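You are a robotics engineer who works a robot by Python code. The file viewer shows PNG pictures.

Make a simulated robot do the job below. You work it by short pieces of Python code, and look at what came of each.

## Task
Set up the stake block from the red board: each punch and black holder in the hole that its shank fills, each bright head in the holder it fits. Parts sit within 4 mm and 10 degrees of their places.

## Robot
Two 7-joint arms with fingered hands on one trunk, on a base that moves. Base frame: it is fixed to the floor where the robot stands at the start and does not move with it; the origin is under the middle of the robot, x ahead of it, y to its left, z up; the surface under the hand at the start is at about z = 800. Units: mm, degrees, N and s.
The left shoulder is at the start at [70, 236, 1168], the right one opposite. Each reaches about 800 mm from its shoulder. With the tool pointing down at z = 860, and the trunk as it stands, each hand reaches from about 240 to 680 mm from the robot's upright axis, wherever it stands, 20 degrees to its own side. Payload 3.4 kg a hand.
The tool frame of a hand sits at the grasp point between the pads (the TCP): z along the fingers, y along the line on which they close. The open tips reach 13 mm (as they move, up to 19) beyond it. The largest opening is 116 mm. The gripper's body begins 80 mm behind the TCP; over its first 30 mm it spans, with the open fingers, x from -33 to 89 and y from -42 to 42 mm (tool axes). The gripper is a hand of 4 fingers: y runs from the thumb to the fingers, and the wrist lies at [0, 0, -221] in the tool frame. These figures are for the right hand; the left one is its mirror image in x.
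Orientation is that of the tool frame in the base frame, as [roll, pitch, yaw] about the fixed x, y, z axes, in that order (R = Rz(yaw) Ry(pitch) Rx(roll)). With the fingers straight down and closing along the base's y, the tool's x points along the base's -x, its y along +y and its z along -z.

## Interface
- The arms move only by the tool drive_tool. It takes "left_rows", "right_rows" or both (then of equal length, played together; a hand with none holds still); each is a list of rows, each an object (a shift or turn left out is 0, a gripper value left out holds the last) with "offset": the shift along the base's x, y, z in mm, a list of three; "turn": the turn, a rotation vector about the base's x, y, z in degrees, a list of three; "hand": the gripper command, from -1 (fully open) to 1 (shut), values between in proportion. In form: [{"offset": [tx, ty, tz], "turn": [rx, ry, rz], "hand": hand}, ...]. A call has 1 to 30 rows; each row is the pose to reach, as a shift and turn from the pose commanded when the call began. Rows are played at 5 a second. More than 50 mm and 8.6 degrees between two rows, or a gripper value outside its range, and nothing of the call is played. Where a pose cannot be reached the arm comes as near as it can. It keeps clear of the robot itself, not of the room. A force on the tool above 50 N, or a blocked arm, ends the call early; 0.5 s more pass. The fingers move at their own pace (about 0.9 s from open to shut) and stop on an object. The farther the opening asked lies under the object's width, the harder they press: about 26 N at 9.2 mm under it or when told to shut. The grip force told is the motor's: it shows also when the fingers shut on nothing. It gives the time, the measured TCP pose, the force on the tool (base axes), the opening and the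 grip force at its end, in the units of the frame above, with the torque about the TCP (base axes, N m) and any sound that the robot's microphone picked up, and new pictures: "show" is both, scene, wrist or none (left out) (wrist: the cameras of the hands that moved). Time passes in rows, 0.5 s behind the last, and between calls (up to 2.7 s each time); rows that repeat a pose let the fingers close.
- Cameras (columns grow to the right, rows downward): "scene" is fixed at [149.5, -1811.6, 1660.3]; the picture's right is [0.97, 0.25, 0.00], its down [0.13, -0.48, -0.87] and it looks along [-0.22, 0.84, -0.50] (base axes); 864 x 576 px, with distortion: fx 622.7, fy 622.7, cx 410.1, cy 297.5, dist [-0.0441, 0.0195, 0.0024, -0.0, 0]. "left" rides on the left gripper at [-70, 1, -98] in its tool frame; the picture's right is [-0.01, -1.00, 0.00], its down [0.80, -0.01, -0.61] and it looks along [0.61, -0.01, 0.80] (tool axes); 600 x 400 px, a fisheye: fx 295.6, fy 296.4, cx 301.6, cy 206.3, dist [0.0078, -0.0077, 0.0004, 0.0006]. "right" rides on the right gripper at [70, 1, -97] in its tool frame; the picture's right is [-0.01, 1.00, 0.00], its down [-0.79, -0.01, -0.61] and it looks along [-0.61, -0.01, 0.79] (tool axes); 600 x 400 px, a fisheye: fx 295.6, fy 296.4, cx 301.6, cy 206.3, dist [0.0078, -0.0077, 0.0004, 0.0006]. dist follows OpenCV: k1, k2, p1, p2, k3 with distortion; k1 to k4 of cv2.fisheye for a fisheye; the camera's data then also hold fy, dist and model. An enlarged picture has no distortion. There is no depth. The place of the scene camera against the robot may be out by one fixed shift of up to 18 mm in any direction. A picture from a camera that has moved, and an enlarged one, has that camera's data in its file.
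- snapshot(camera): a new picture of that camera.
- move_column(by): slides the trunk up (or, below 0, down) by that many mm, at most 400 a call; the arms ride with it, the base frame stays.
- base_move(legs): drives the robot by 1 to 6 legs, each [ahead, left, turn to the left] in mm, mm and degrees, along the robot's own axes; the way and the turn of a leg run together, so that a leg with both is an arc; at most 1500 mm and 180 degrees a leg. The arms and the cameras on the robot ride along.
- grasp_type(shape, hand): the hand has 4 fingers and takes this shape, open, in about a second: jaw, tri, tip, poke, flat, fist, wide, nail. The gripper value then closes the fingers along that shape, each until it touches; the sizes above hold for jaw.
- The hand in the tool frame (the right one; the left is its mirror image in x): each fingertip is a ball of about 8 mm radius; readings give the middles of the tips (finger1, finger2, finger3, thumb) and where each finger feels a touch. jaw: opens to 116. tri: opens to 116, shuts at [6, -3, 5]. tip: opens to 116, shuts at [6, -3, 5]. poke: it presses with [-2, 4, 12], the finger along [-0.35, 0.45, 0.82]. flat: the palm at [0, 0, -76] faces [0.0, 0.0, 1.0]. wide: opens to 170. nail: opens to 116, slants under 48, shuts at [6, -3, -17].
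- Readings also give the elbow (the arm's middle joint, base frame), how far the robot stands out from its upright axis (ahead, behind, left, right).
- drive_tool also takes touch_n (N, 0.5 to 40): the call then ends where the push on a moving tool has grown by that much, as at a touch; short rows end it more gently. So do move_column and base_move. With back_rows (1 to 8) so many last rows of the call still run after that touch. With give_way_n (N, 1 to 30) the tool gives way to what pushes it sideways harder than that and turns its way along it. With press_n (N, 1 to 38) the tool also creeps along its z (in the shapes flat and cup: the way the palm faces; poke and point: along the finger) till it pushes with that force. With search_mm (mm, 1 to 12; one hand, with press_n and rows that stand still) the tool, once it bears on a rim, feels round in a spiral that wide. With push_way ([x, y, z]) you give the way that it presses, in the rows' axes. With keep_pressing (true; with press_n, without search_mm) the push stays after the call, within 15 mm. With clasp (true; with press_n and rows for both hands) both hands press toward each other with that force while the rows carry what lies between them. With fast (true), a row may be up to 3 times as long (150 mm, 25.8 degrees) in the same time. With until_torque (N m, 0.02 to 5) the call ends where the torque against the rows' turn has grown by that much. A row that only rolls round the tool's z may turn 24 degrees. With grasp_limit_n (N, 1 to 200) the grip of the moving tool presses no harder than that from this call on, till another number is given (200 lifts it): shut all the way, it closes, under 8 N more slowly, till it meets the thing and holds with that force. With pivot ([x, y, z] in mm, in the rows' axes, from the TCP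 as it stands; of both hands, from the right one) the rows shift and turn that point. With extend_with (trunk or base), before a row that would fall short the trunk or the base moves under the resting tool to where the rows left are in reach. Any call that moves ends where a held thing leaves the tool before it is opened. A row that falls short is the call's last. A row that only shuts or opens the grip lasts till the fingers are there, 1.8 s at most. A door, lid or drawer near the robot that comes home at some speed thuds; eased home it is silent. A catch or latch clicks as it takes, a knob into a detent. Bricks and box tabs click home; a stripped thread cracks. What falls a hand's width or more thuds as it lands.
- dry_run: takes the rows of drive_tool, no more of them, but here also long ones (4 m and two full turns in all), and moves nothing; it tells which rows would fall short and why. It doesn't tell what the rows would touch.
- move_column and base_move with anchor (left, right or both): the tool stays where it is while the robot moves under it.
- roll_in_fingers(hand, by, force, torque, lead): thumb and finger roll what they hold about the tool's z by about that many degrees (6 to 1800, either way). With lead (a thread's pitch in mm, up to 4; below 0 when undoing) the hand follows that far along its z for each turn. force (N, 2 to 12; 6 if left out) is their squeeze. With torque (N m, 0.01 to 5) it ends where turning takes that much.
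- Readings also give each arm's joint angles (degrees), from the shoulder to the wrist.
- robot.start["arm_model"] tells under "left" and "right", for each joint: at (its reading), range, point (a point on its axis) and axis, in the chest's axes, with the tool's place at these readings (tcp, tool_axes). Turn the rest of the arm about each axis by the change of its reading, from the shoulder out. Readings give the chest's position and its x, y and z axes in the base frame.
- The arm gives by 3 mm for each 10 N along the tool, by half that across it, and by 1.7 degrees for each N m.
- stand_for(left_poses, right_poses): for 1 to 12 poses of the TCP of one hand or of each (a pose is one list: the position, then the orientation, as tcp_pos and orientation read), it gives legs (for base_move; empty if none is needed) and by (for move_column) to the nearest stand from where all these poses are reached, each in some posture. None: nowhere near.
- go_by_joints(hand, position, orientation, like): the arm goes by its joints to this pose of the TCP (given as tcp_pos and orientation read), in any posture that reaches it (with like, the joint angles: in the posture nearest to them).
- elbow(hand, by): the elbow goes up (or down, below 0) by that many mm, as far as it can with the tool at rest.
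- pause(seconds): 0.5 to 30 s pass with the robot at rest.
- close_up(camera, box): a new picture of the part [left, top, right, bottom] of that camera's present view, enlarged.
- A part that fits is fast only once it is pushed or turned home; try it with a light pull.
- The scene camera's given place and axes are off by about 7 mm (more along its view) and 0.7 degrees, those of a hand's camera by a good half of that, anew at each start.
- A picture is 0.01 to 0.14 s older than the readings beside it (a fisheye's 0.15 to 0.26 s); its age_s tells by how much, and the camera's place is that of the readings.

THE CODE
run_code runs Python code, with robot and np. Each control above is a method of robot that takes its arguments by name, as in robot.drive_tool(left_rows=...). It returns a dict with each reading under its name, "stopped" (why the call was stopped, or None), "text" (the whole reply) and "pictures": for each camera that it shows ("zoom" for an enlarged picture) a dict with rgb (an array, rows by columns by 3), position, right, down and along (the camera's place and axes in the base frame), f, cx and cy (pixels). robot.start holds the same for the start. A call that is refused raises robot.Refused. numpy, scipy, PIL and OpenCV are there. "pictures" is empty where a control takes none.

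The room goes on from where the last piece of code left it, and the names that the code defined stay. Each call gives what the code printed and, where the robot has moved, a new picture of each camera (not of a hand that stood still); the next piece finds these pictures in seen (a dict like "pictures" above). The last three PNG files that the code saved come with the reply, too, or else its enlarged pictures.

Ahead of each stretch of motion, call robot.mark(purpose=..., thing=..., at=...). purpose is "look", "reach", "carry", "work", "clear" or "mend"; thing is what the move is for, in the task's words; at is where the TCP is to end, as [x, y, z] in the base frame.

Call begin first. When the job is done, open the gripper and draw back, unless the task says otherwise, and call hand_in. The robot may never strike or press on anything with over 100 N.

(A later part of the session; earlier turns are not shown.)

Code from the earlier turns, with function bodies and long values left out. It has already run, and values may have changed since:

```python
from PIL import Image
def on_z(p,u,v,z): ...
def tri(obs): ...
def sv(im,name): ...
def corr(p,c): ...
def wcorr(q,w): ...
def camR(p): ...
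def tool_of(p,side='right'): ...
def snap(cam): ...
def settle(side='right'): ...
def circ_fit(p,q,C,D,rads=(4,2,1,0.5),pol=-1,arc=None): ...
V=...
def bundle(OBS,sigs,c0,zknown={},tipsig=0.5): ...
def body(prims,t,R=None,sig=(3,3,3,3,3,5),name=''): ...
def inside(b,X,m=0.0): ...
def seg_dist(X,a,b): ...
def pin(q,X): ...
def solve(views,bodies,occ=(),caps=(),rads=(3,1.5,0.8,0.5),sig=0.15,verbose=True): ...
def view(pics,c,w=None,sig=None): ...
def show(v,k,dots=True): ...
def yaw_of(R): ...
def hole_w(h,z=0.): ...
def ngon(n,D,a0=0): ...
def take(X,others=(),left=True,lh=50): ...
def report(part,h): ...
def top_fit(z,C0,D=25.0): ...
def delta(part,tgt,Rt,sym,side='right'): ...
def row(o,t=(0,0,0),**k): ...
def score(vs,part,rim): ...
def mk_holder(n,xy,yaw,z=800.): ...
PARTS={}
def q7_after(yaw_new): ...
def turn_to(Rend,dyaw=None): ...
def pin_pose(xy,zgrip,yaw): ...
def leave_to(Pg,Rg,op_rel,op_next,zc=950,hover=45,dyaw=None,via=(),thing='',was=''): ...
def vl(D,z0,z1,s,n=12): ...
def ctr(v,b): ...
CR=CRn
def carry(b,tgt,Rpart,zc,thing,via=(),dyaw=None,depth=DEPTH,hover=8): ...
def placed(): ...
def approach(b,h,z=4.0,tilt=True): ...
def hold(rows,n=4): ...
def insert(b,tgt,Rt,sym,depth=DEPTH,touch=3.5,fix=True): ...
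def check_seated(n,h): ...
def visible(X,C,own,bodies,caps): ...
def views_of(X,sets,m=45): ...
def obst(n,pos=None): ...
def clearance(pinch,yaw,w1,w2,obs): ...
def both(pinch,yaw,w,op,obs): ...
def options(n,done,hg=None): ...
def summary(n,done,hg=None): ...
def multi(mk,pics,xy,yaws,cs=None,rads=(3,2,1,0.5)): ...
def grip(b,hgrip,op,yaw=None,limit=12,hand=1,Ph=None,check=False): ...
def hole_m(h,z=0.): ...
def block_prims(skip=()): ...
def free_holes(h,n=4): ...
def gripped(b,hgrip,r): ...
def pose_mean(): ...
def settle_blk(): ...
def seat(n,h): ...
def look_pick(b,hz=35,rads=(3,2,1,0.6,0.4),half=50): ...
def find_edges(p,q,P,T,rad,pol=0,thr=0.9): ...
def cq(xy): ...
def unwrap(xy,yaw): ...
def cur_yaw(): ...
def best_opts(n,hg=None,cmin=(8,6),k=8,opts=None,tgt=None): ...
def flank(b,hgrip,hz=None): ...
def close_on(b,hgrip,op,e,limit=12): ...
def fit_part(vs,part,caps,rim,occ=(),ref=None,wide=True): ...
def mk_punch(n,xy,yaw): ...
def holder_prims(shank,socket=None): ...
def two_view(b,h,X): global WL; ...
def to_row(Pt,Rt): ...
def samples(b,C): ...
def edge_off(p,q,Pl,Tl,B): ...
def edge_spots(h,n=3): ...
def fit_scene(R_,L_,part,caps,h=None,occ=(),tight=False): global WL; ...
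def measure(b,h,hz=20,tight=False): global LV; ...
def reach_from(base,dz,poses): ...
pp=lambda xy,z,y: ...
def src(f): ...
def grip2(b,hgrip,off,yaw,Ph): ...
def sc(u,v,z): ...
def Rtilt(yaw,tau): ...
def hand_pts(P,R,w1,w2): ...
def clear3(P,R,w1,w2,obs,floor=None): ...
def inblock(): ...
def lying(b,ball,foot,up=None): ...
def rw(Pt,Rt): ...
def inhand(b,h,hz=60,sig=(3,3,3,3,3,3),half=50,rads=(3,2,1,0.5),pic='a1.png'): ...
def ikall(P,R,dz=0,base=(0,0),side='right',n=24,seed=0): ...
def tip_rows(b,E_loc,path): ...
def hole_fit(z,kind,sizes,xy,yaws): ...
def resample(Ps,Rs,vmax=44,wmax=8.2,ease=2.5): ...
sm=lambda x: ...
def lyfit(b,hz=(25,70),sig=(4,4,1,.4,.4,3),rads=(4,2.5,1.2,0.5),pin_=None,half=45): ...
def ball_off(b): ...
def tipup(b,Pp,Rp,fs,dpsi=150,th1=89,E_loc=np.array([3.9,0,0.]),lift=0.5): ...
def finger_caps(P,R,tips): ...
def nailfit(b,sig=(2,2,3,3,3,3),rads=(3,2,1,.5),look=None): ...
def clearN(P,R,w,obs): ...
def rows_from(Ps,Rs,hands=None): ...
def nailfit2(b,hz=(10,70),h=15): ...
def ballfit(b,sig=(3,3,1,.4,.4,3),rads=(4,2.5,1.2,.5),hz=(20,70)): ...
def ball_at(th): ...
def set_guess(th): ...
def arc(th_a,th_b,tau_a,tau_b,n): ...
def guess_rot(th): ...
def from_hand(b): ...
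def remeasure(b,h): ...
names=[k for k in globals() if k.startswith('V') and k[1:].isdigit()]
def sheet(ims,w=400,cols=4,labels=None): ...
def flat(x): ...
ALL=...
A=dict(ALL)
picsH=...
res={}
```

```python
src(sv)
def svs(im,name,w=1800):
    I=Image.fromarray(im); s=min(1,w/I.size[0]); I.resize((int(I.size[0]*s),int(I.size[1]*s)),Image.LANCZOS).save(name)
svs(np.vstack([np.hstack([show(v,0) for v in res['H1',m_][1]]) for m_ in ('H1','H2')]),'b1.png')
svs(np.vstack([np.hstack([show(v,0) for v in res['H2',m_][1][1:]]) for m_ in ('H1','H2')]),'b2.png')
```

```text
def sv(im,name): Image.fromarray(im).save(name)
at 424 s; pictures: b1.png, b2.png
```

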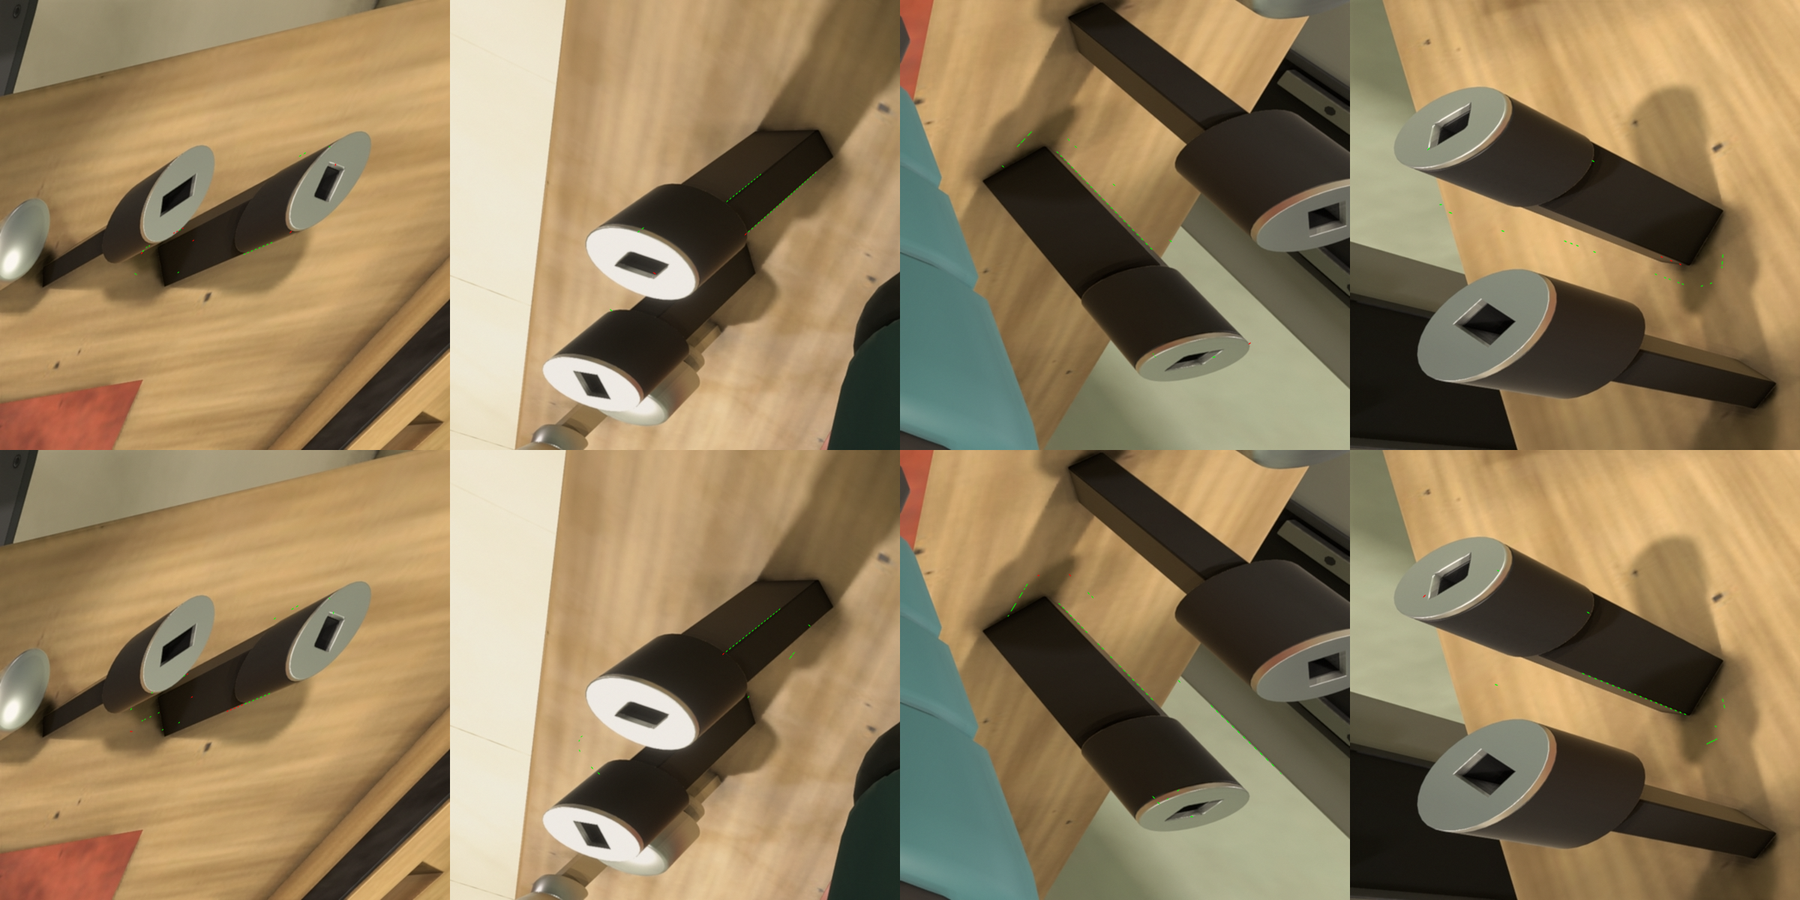

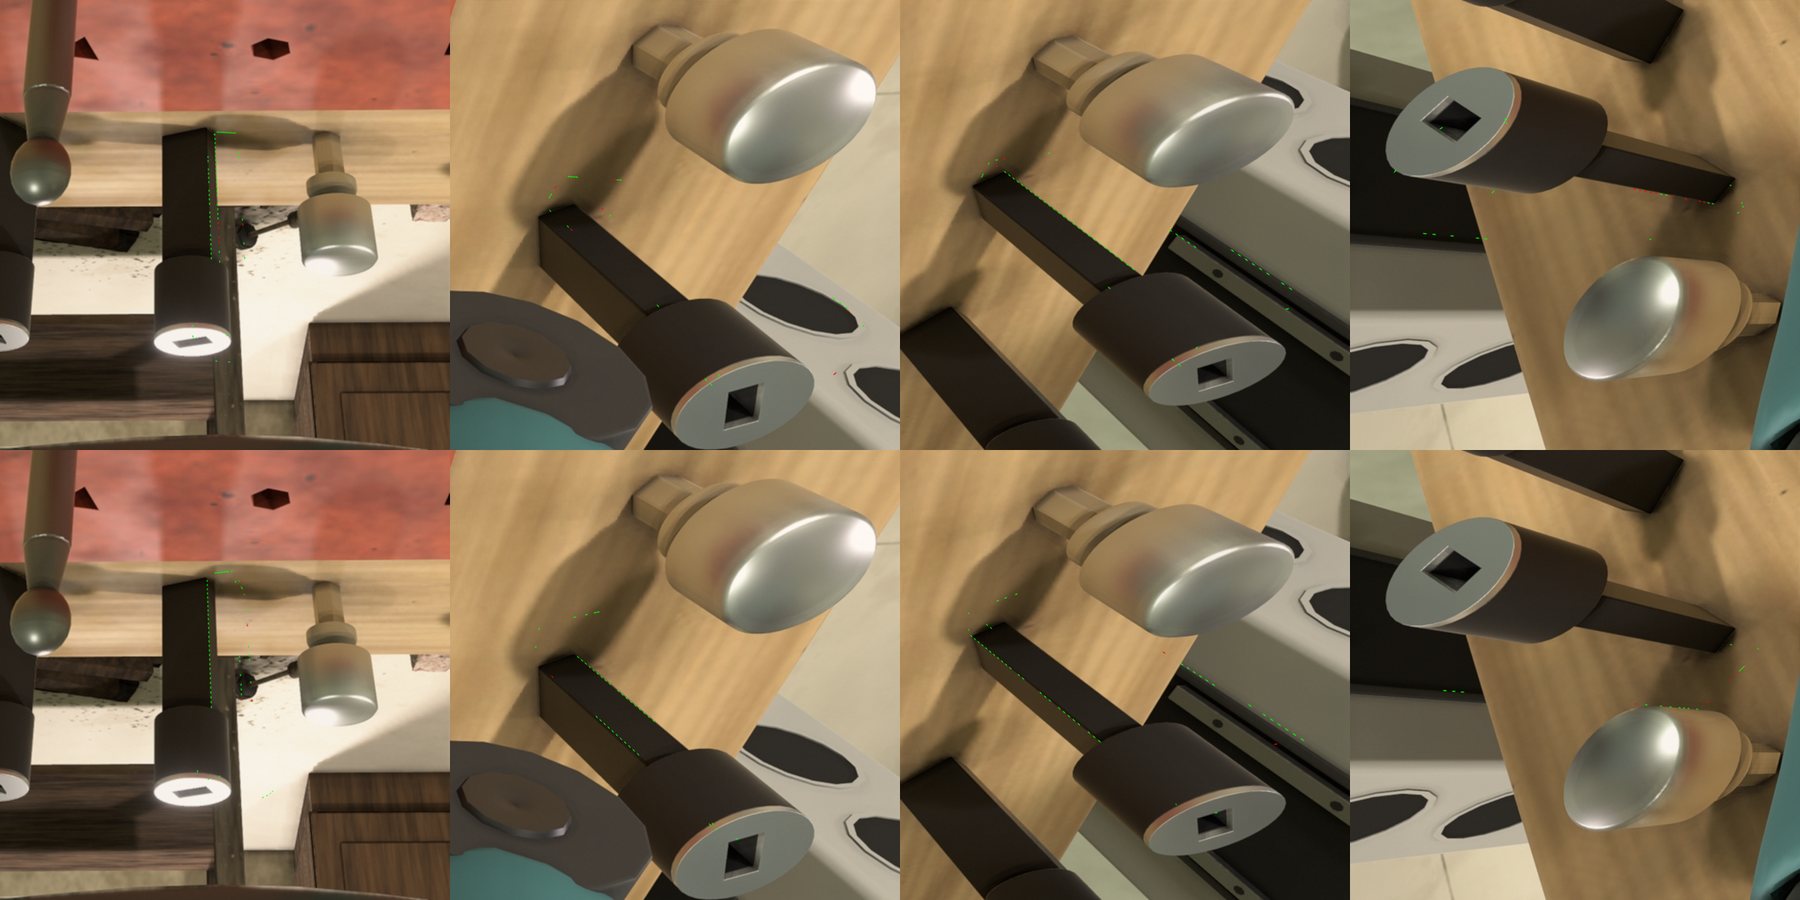

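```python
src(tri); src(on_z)
def T(obs,s=1.0):
    Aa=np.zeros((3,3)); bb=np.zeros(3); L=[]
    for k,uv in obs:
        q=corr(A[k],CR) if isinstance(k,str) else k; uv=np.array(uv,float)*s
        d=q['along']*1.0+np.array(q['right'])*(uv[0]-q['cx'])/q['f']+np.array(q['down'])*(uv[1]-q['cy'])/q['f']; d=np.array(d)/np.linalg.norm(d); M=np.eye(3)-np.outer(d,d)
        Aa+=M; bb+=M@q['position']; L.append((M,np.array(q['position'])))
    X=np.linalg.solve(Aa,bb); return X,np.round([np.linalg.norm(M@(X-c)) for M,c in L],2)
X1,e1=T([('V0.9',(328,181)),('V7.0',(192,263)),('V15.2',(293,357)),('V16.2',(101,129))],4/3); print(X1,e1)
X2,e2=T([('V0.9',(178,194)),('V7.0',(143,384)),('V4.4',(192,341)),('V13.3',(292,403)),('V15.1',(314,371)),('V16.1',(103,122))],4/3); print(X2,e2)
res={}
for n_,xy in (('H1',X1[:2]),('H2',X2[:2])):
    for m_ in ('H1','H2'):
        bb,vs=multi(lambda xy,yw:mk_holder(m_,xy,yw),picsH[n_],xy,np.arange(0,180,15.),rads=(3,2,1,0.7)); res[n_,m_]=(bb,vs)
svs(np.vstack([np.hstack([show(v,0) for v in res['H1',m_][1]]) for m_ in ('H1','H2')]),'b1.png')
svs(np.vstack([np.hstack([show(v,0) for v in res['H2',m_][1][1:]]) for m_ in ('H1','H2')]),'b2.png')
```

```text
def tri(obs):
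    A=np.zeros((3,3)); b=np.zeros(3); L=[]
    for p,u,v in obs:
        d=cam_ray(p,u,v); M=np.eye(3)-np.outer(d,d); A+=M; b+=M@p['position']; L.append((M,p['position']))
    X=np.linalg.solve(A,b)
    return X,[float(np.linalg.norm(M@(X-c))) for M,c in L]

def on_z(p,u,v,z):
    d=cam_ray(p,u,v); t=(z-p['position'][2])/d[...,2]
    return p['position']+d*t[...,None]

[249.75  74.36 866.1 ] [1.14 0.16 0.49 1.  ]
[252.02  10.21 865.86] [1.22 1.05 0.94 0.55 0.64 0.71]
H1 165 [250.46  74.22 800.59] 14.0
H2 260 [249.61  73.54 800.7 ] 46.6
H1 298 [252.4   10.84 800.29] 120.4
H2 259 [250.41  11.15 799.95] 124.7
at 424 s; pictures: b1.png, b2.png
```

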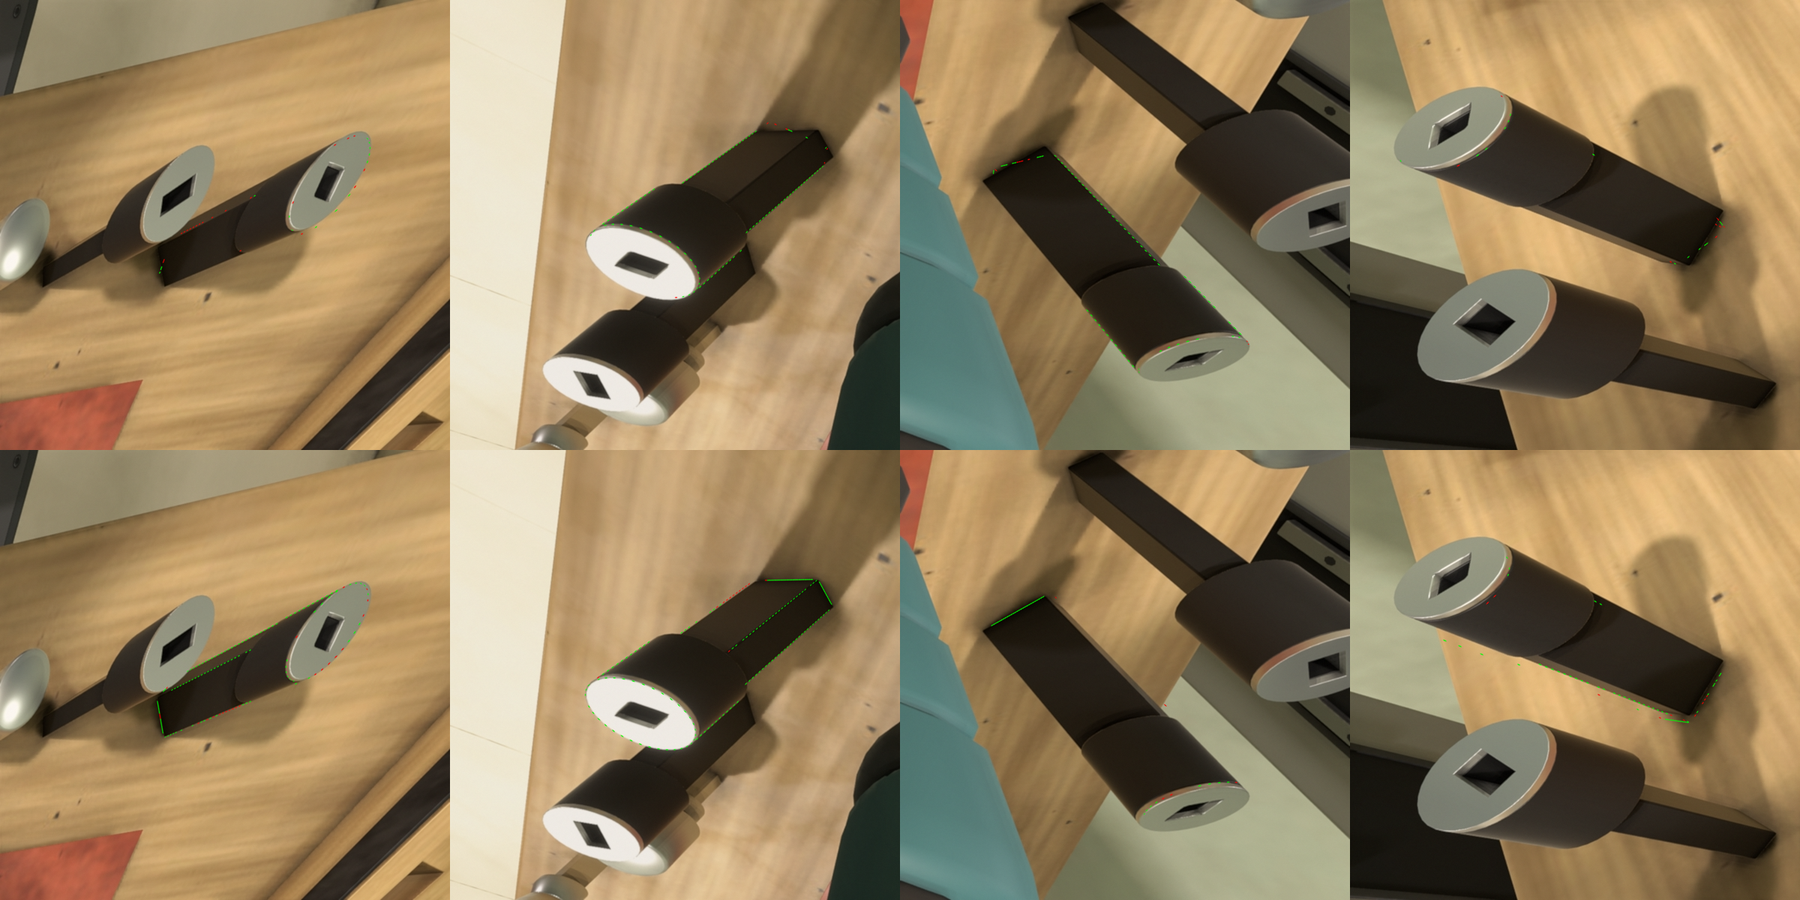

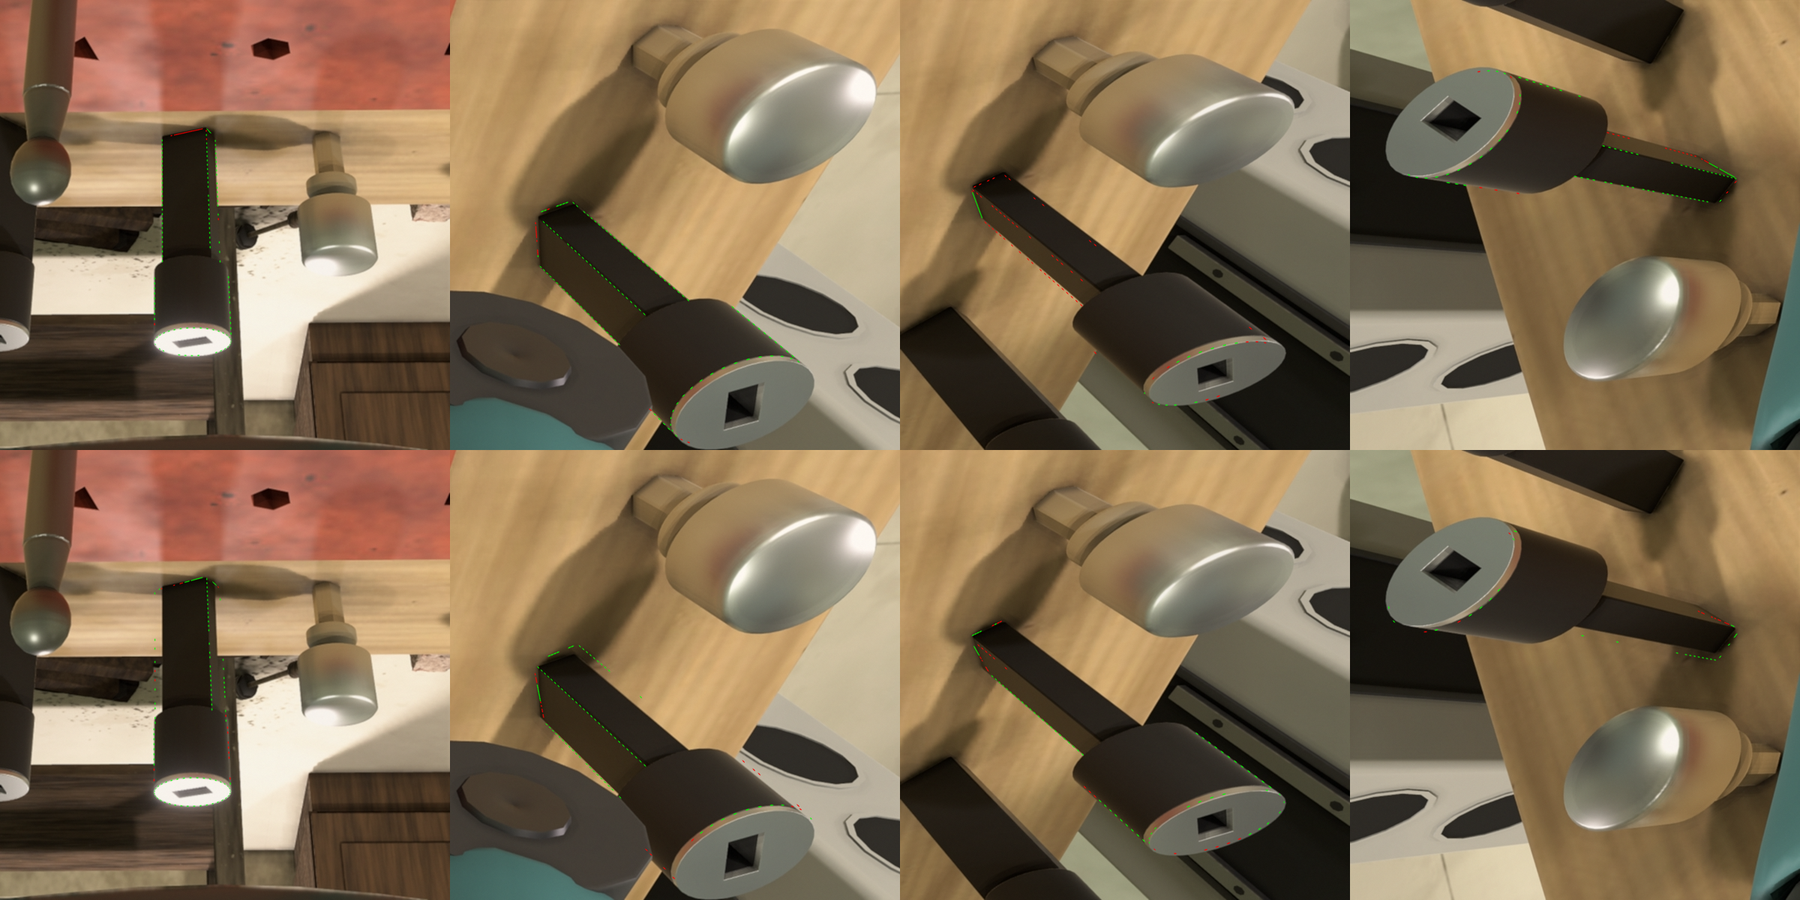

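```python
def single(mk,key,xy,yaw,rads=(2,1.2,.7,.5,.35),sig=(2,2,1,.2,.2,4)):
    bb=mk(xy,yaw); bb['sig']=np.array(sig,float); v=view([A[key]],CR); solve([v],[bb],rads=rads,verbose=False); return bb,v,score([v],bb,None)
FH={}
for lab,keys,xy,yw in (('far',('V7.0','V15.2','V16.2'),X1[:2],46.6),('near',('V13.3','V15.1','V16.1'),X2[:2],120.4)):
    for k in keys:
        o_=[]
        for m_ in ('H1','H2'):
            bb,v,sc=single(lambda xy,yw:mk_holder(m_,xy,yw,800.3),k,xy,yw); FH[lab,k,m_]=(bb,v); o_.append((m_,int(sc),np.round(bb['t'],1).tolist(),round(yaw_of(bb['R']),1)))
        print(lab,k,o_)
def rectify(q,t,R,z,half=14,px=24):
    import cv2
    g=np.arange(-half,half,1/px); X,Y=np.meshgrid(g,-g); Pw=t+np.c_[X.ravel(),Y.ravel(),np.full(X.size,z)]@R.T
    uv=pin(q,Pw).astype(np.float32).reshape(len(g),len(g),2); return cv2.remap(q['rgb'],uv[...,0],uv[...,1],cv2.INTER_CUBIC)
ims=[]
for lab,keys,m_ in (('far',('V7.0','V15.2','V16.2'),'H2'),('near',('V13.3','V15.1','V16.1'),'H1')):
    ims.append(np.hstack([rectify(FH[lab,k,m_][1]['q'][0],FH[lab,k,m_][0]['t'],FH[lab,k,m_][0]['R'],65.7,px=20) for k in keys]))
svs(np.vstack(ims),'b1.png')
```

```text
far V7.0 [('H1', 84, [250.2, 76.5, 802.3], 46.5), ('H2', 167, [249.9, 73.8, 801.0], 48.1)]
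far V15.2 [('H1', 64, [249.8, 74.2, 799.9], 49.1), ('H2', 120, [250.5, 74.7, 799.6], 47.9)]
far V16.2 [('H1', 83, [249.8, 73.1, 801.9], 48.8), ('H2', 151, [250.5, 75.6, 800.5], 46.4)]
near V13.3 [('H1', 120, [251.4, 11.6, 800.1], 120.2), ('H2', 72, [248.0, 12.5, 797.1], 124.9)]
near V15.1 [('H1', 156, [254.6, 8.1, 802.1], 119.6), ('H2', 81, [251.9, 9.2, 800.8], 122.6)]
near V16.1 [('H1', 131, [253.5, 10.0, 801.3], 119.5), ('H2', 81, [250.7, 11.7, 798.8], 121.3)]
at 424 s; pictures: b1.png
```

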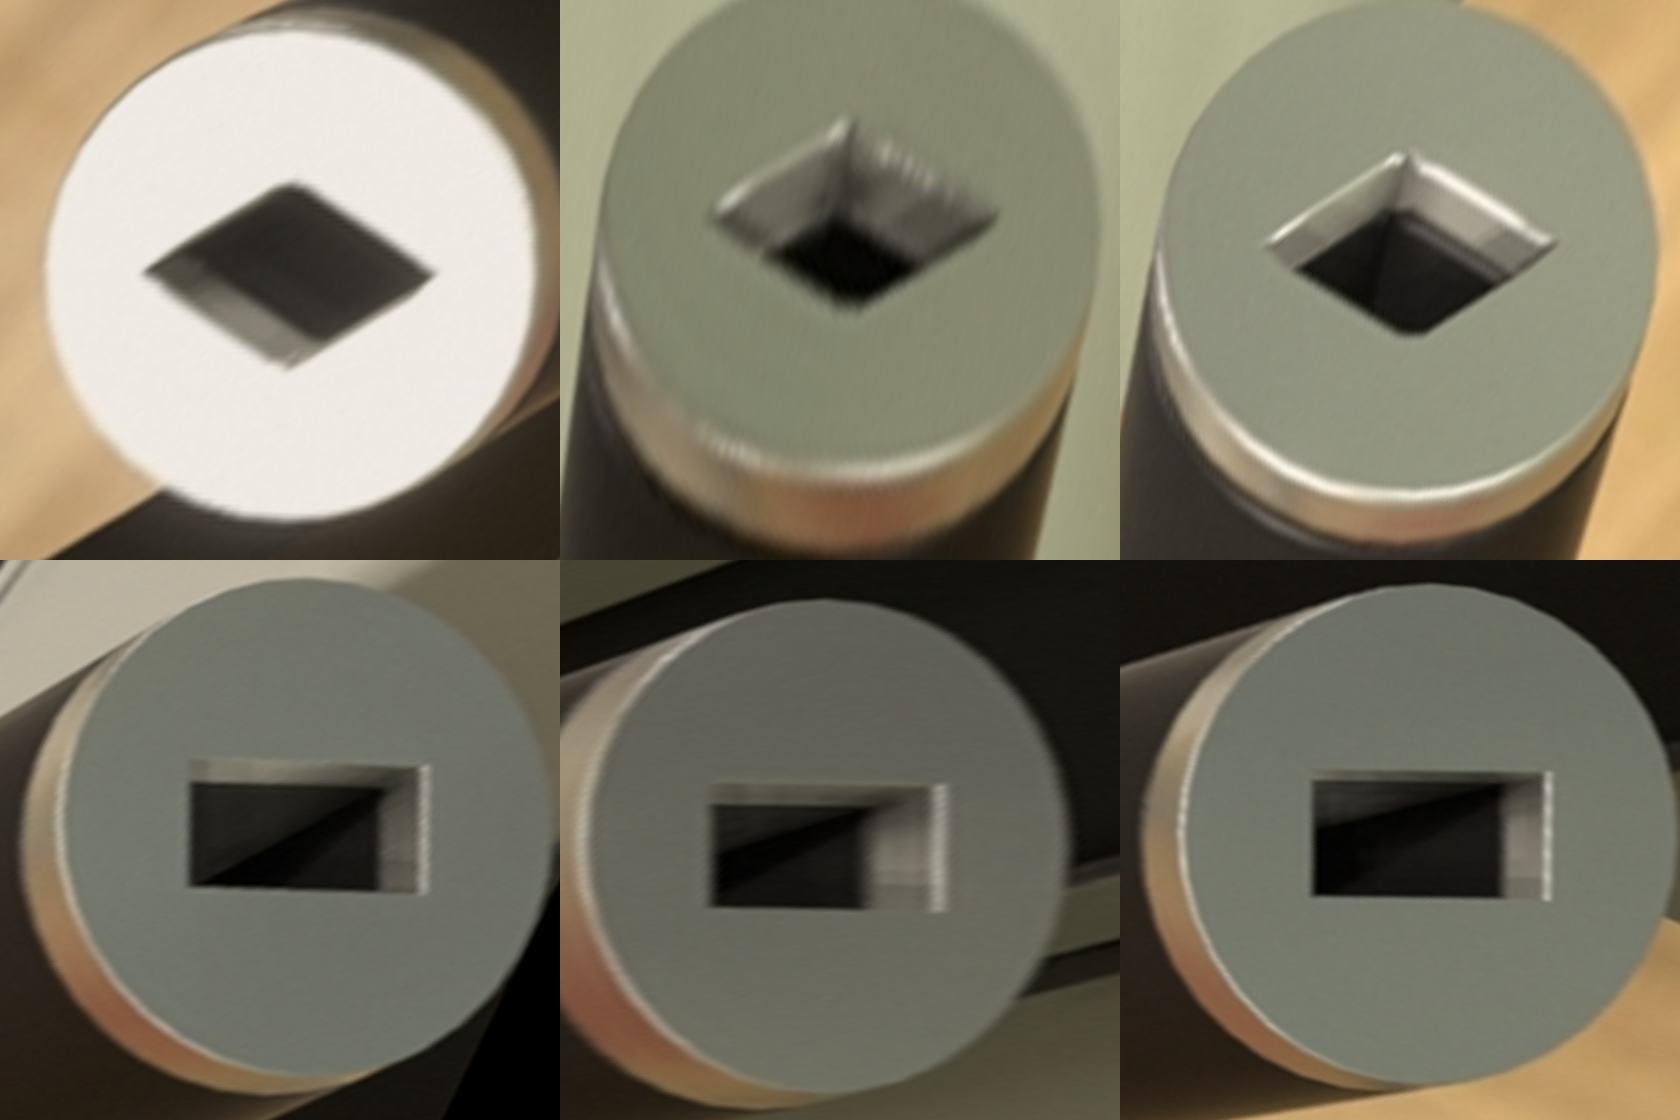

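```python
PARTS['H2']=mk_holder('H2',(250.3,74.5),47.5,800.3); PARTS['H1']=mk_holder('H1',(252.7,10.3),120,800.3)
svs(np.vstack([np.hstack([A[k]['rgb'] for k in ks]) for ks in (('V11.0','V10.0','V6.0'),('V11.1','V10.1','V14.2'))]),'b1.png')
svs(np.vstack([np.hstack([A[k]['rgb'] for k in ks]) for ks in (('V12.0','V9.1','V14.0'),('V11.2','V9.2','V5.5'))]),'b2.png')
svs(np.vstack([np.hstack([A[k]['rgb'] for k in ks]) for ks in (('V15.0','V12.1','V14.1'),('V11.3','V14.3','V5.4'))]),'b3.png')
```

```text
at 424 s; pictures: b1.png, b2.png, b3.png
```

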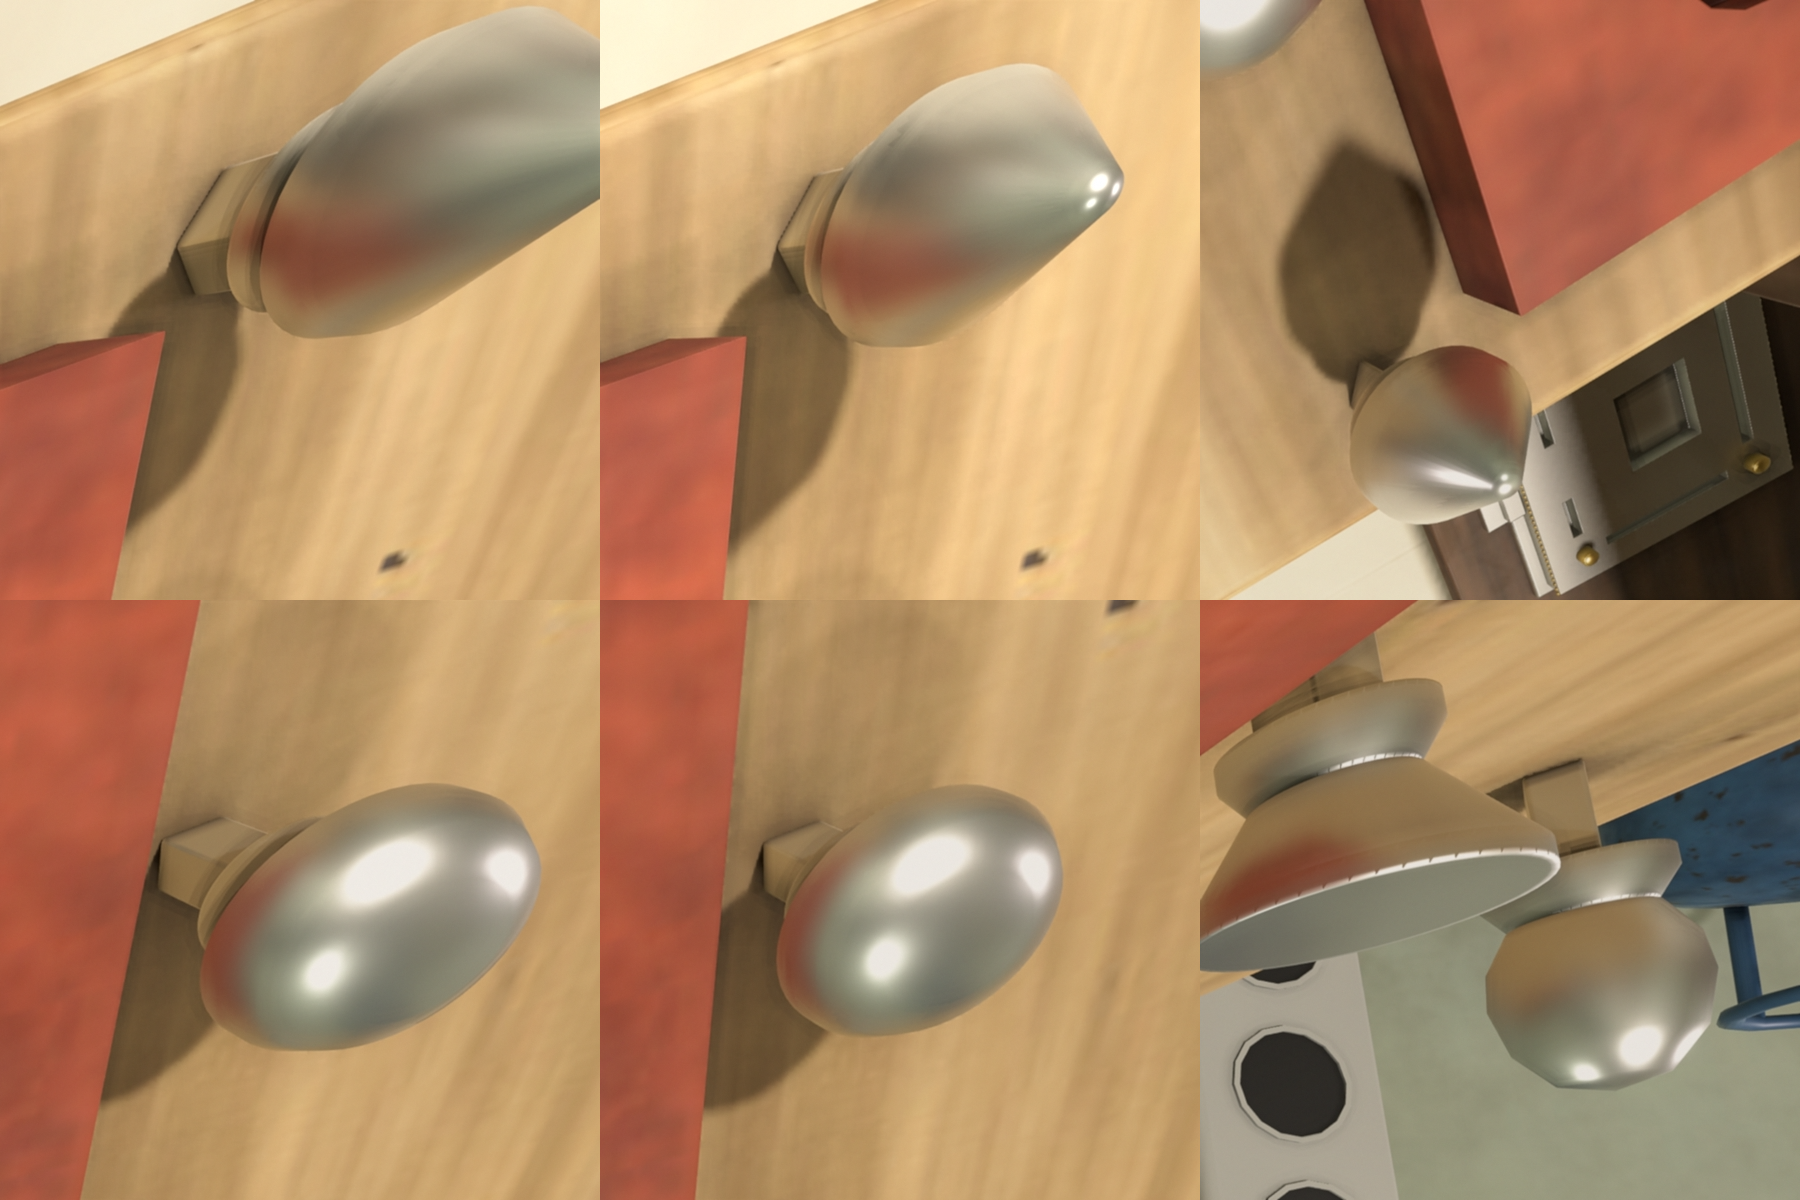

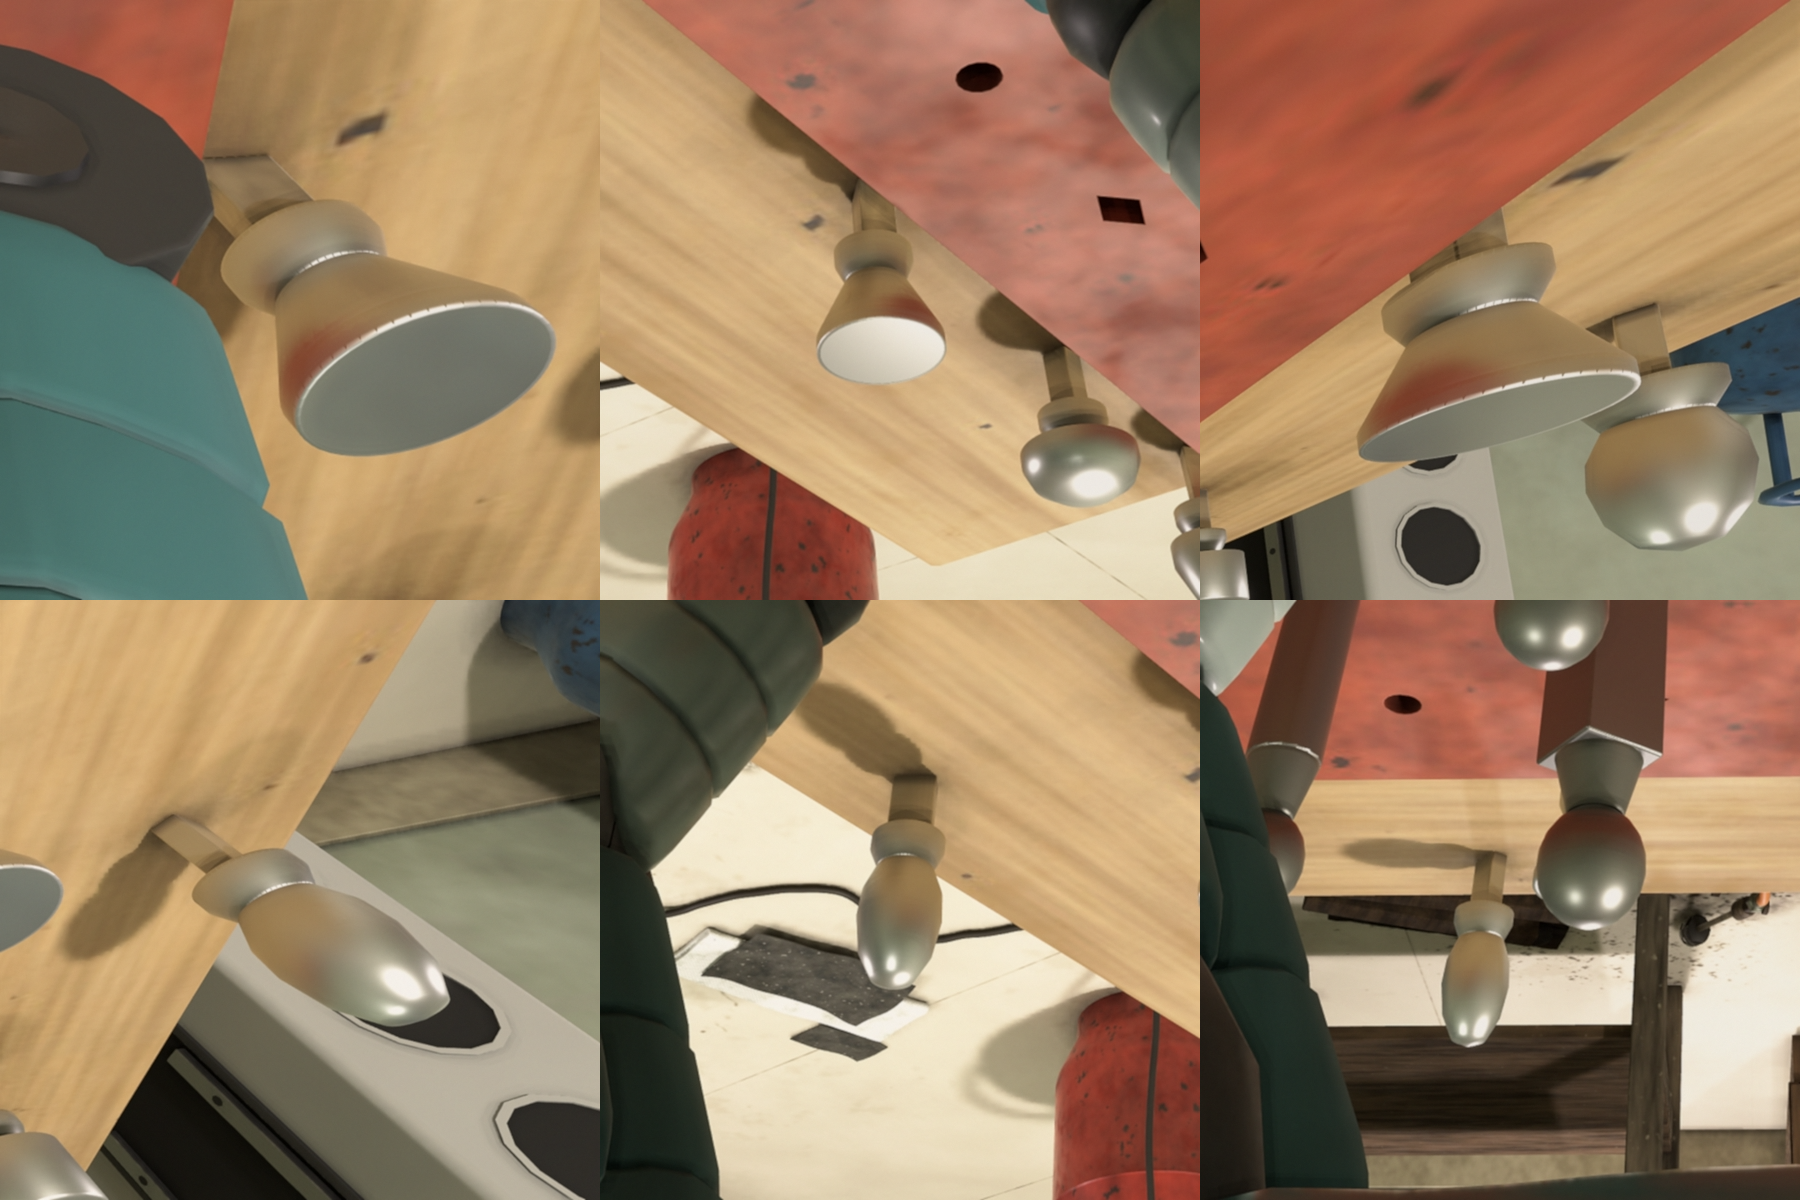

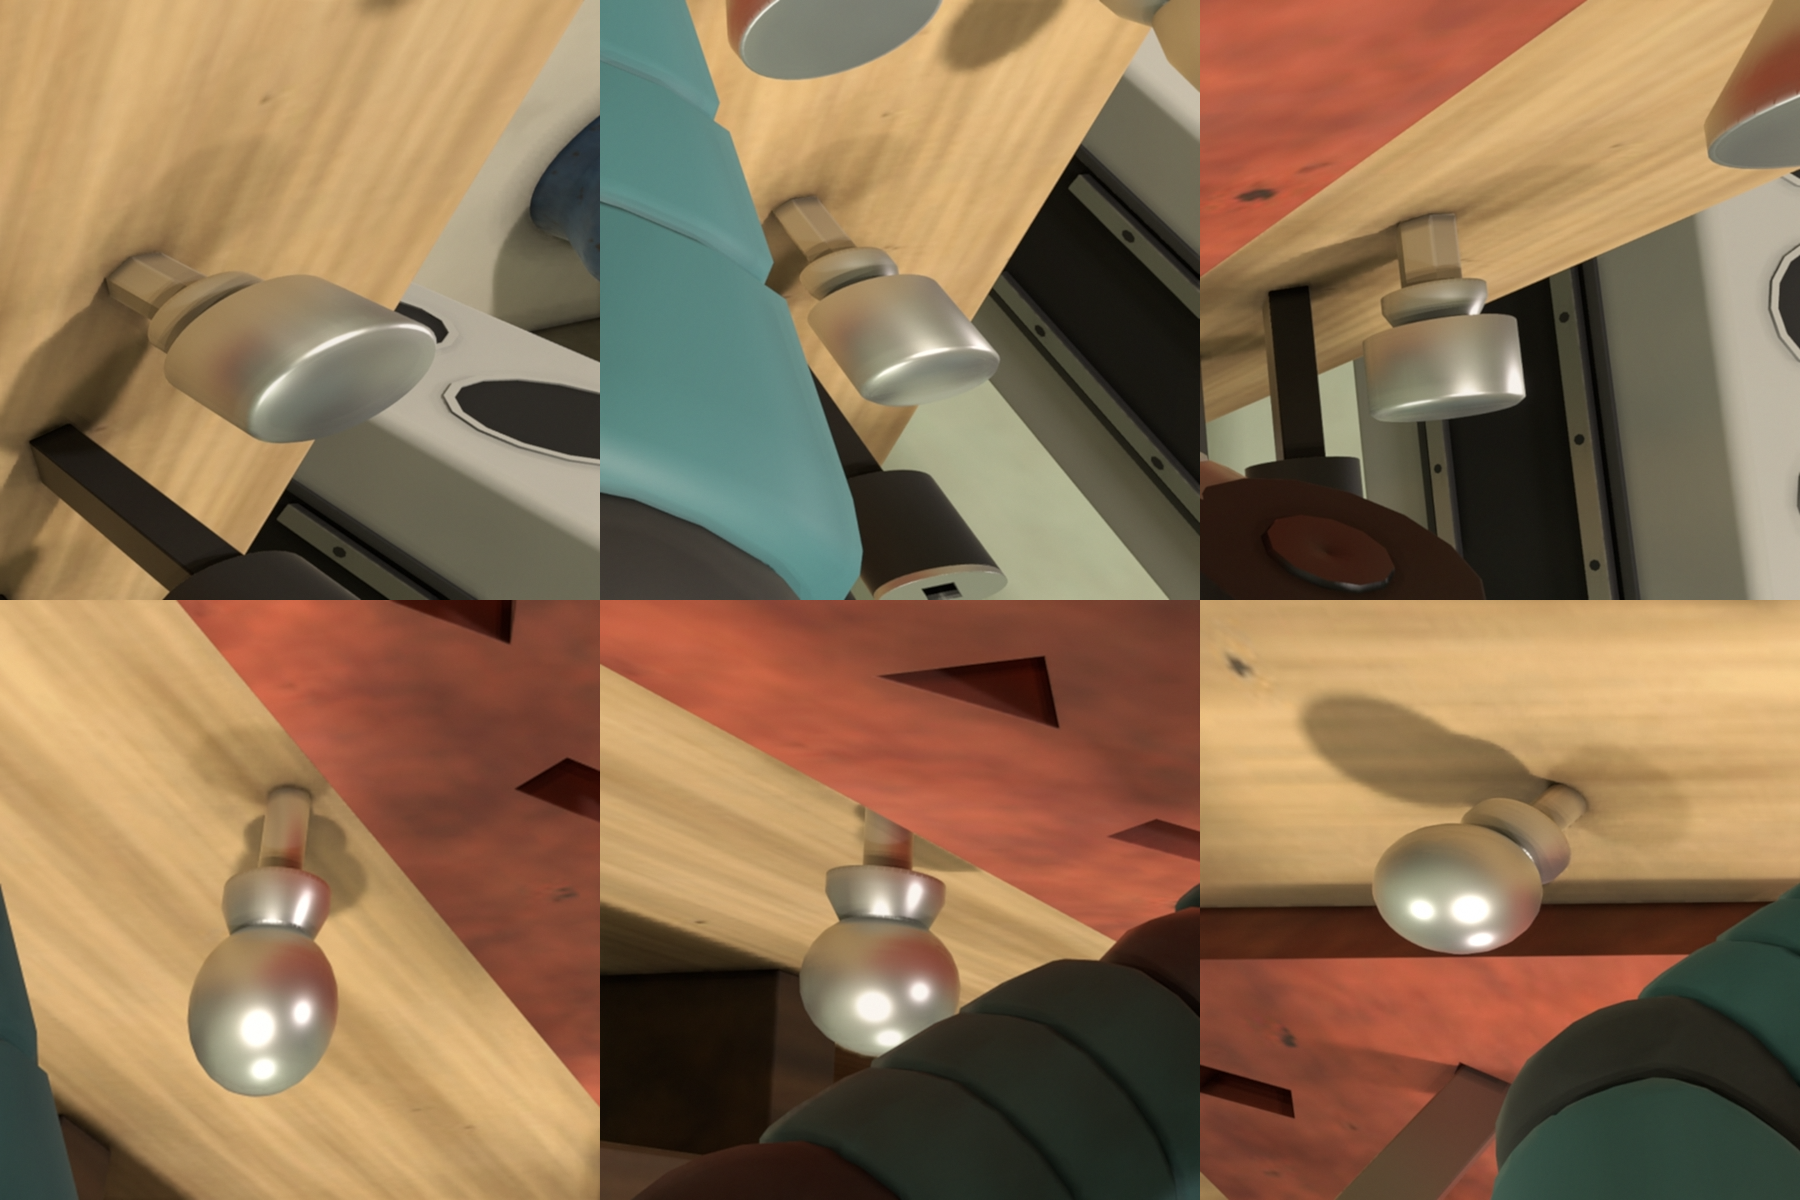

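```python
import cv2
HP={}
HP['hA']=T([('V15.0',(345,380)),('V12.1',(330,374)),('V13.3',(467,163)),('V15.1',(429,183)),('V16.1',(363,424))])
HP['hC']=T([('V12.0',(425,378)),('V9.1',(281,349)),('V14.0',(300,415))])
HP['hF']=T([('V11.3',(263,410)),('V14.3',(280,382)),('V5.4',(257,288))])
HP['hD']=T([('V11.1',(370,317)),('V10.1',(320,310)),('V9.1',(480,460))])
HP['hB']=T([('V11.2',(345,352)),('V9.2',(299,315)),('V5.5',(275,385)),('V14.0',(470,475))])
HP['hE']=T([('V10.0',(507,190)),('V6.0',(305,487))])
for k,v in HP.items(): print(k,v)
def upright(q,X,half=32,px=9,grid=True):
    """virtual camera at q's place looking at X, vertical upright; scale px per mm at X"""
    C=np.array(q['position']); a=X-C; a=a/np.linalg.norm(a); r=np.cross(a,[0,0,1.]); r/=np.linalg.norm(r); up=np.cross(r,a)
    g=np.arange(-half,half,1/px); U,Vv=np.meshgrid(g,-g); Pw=X+U.ravel()[:,None]*r+Vv.ravel()[:,None]*up
    uv=pin(q,Pw).astype(np.float32).reshape(len(g),len(g),2); im=cv2.remap(q['rgb'],uv[...,0],uv[...,1],cv2.INTER_CUBIC)
    f=px*np.linalg.norm(X-C)
    return dict(rgb=im,position=C,right=r,down=-up,along=a,f=f,cx=half*px,cy=half*px)
def seen_in(X,keys=None):
    out=[]
    for k,p in ALL:
        if k.startswith('zl'): continue
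        q=corr(p,CR)
        if (X-q['position'])@q['along']<30: continue
        uv=pin(q,np.array([X+[0,0,-20],X+[0,0,20]]))
        if (uv>15).all() and (uv<585).all(): 
            d=q['position']-X; out.append((k,int(np.degrees(np.arctan2(d[1],d[0]))),int(np.degrees(np.arcsin(d[2]/np.linalg.norm(d)))),int(np.linalg.norm(d))))
    return out
for k,v in HP.items(): print(k,seen_in(np.r_[v[0][:2],822]))
```

```text
hA (array([254.44, -40.45, 840.8 ]), array([0.99, 0.74, 0.52, 1.03, 0.99]))
hC (array([ 314.69, -168.84,  839.76]), array([1.12, 0.15, 1.16]))
hF (array([571.42, -12.64, 834.05]), array([1.72, 1.92, 0.22]))
hD (array([ 324.5 , -261.04,  829.56]), array([0.37, 0.44, 0.1 ]))
hB (array([ 235.9 , -137.15,  836.27]), array([1.04, 0.36, 0.53, 1.47]))
hE (array([ 334.5 , -330.51,  850.74]), array([0.07, 0.07]))
hA [('V4.4', 14, 22, 462), ('V4.7', 14, 22, 462), ('V7.0', 82, 29, 374), ('V7.1', 82, 29, 374), ('V12.1', -56, 21, 382), ('V13.0', -19, 43, 269), ('V13.3', -19, 43, 269), ('V14.1', -49, 12, 302), ('V15.0', -34, 33, 259), ('V15.1', -34, 33, 259), ('V16.0', -33, 48, 222), ('V16.1', -33, 48, 222)]
hC [('V2.2', -40, 37, 364), ('V4.7', 33, 22, 459), ('V5.2', 0, 24, 418), ('V5.5', 0, 24, 418), ('V7.1', 92, 22, 488), ('V8.1', 46, 30, 366), ('V9.1', 64, 30, 362), ('V10.2', -51, 40, 285), ('V12.0', -50, 32, 258), ('V13.1', 26, 52, 231), ('V14.0', -35, 22, 175), ('V14.2', -35, 22, 175)]
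hF [('V0.3', -137, 47, 440), ('V1.4', -177, 66, 399), ('V1.7', -177, 66, 399), ('V5.4', -50, 41, 262), ('V7.2', 132, 24, 443), ('V8.0', 118, 65, 203), ('V9.0', 134, 46, 256), ('V10.3', -110, 27, 394), ('V11.3', -110, 22, 370), ('V13.2', -144, 48, 245), ('V14.3', -116, 13, 287), ('V16.3', -150, 36, 279)]
hD [('V0.8', 60, 80, 331), ('V2.2', -24, 43, 319), ('V5.6', 14, 24, 421), ('V6.1', 165, 76, 183), ('V8.2', 57, 25, 425), ('V9.1', 71, 25, 434), ('V10.1', -31, 51, 237), ('V11.1', -29, 43, 203)]
hB [('V4.7', 24, 20, 509), ('V5.2', -3, 20, 492), ('V5.5', -3, 20, 492), ('V7.1', 81, 23, 463), ('V8.1', 33, 27, 401), ('V9.2', 49, 29, 376), ('V11.2', -42, 25, 324), ('V13.1', 8, 41, 276), ('V14.0', -30, 15, 254), ('V14.2', -30, 15, 254)]
hE [('V0.8', 81, 69, 347), ('V5.3', 24, 23, 433), ('V5.6', 24, 23, 433), ('V6.0', 122, 61, 201), ('V8.2', 63, 22, 476), ('V10.0', -4, 57, 218), ('V11.0', -1, 50, 183)]
at 424 s; pictures: none, as the robot has not moved
```

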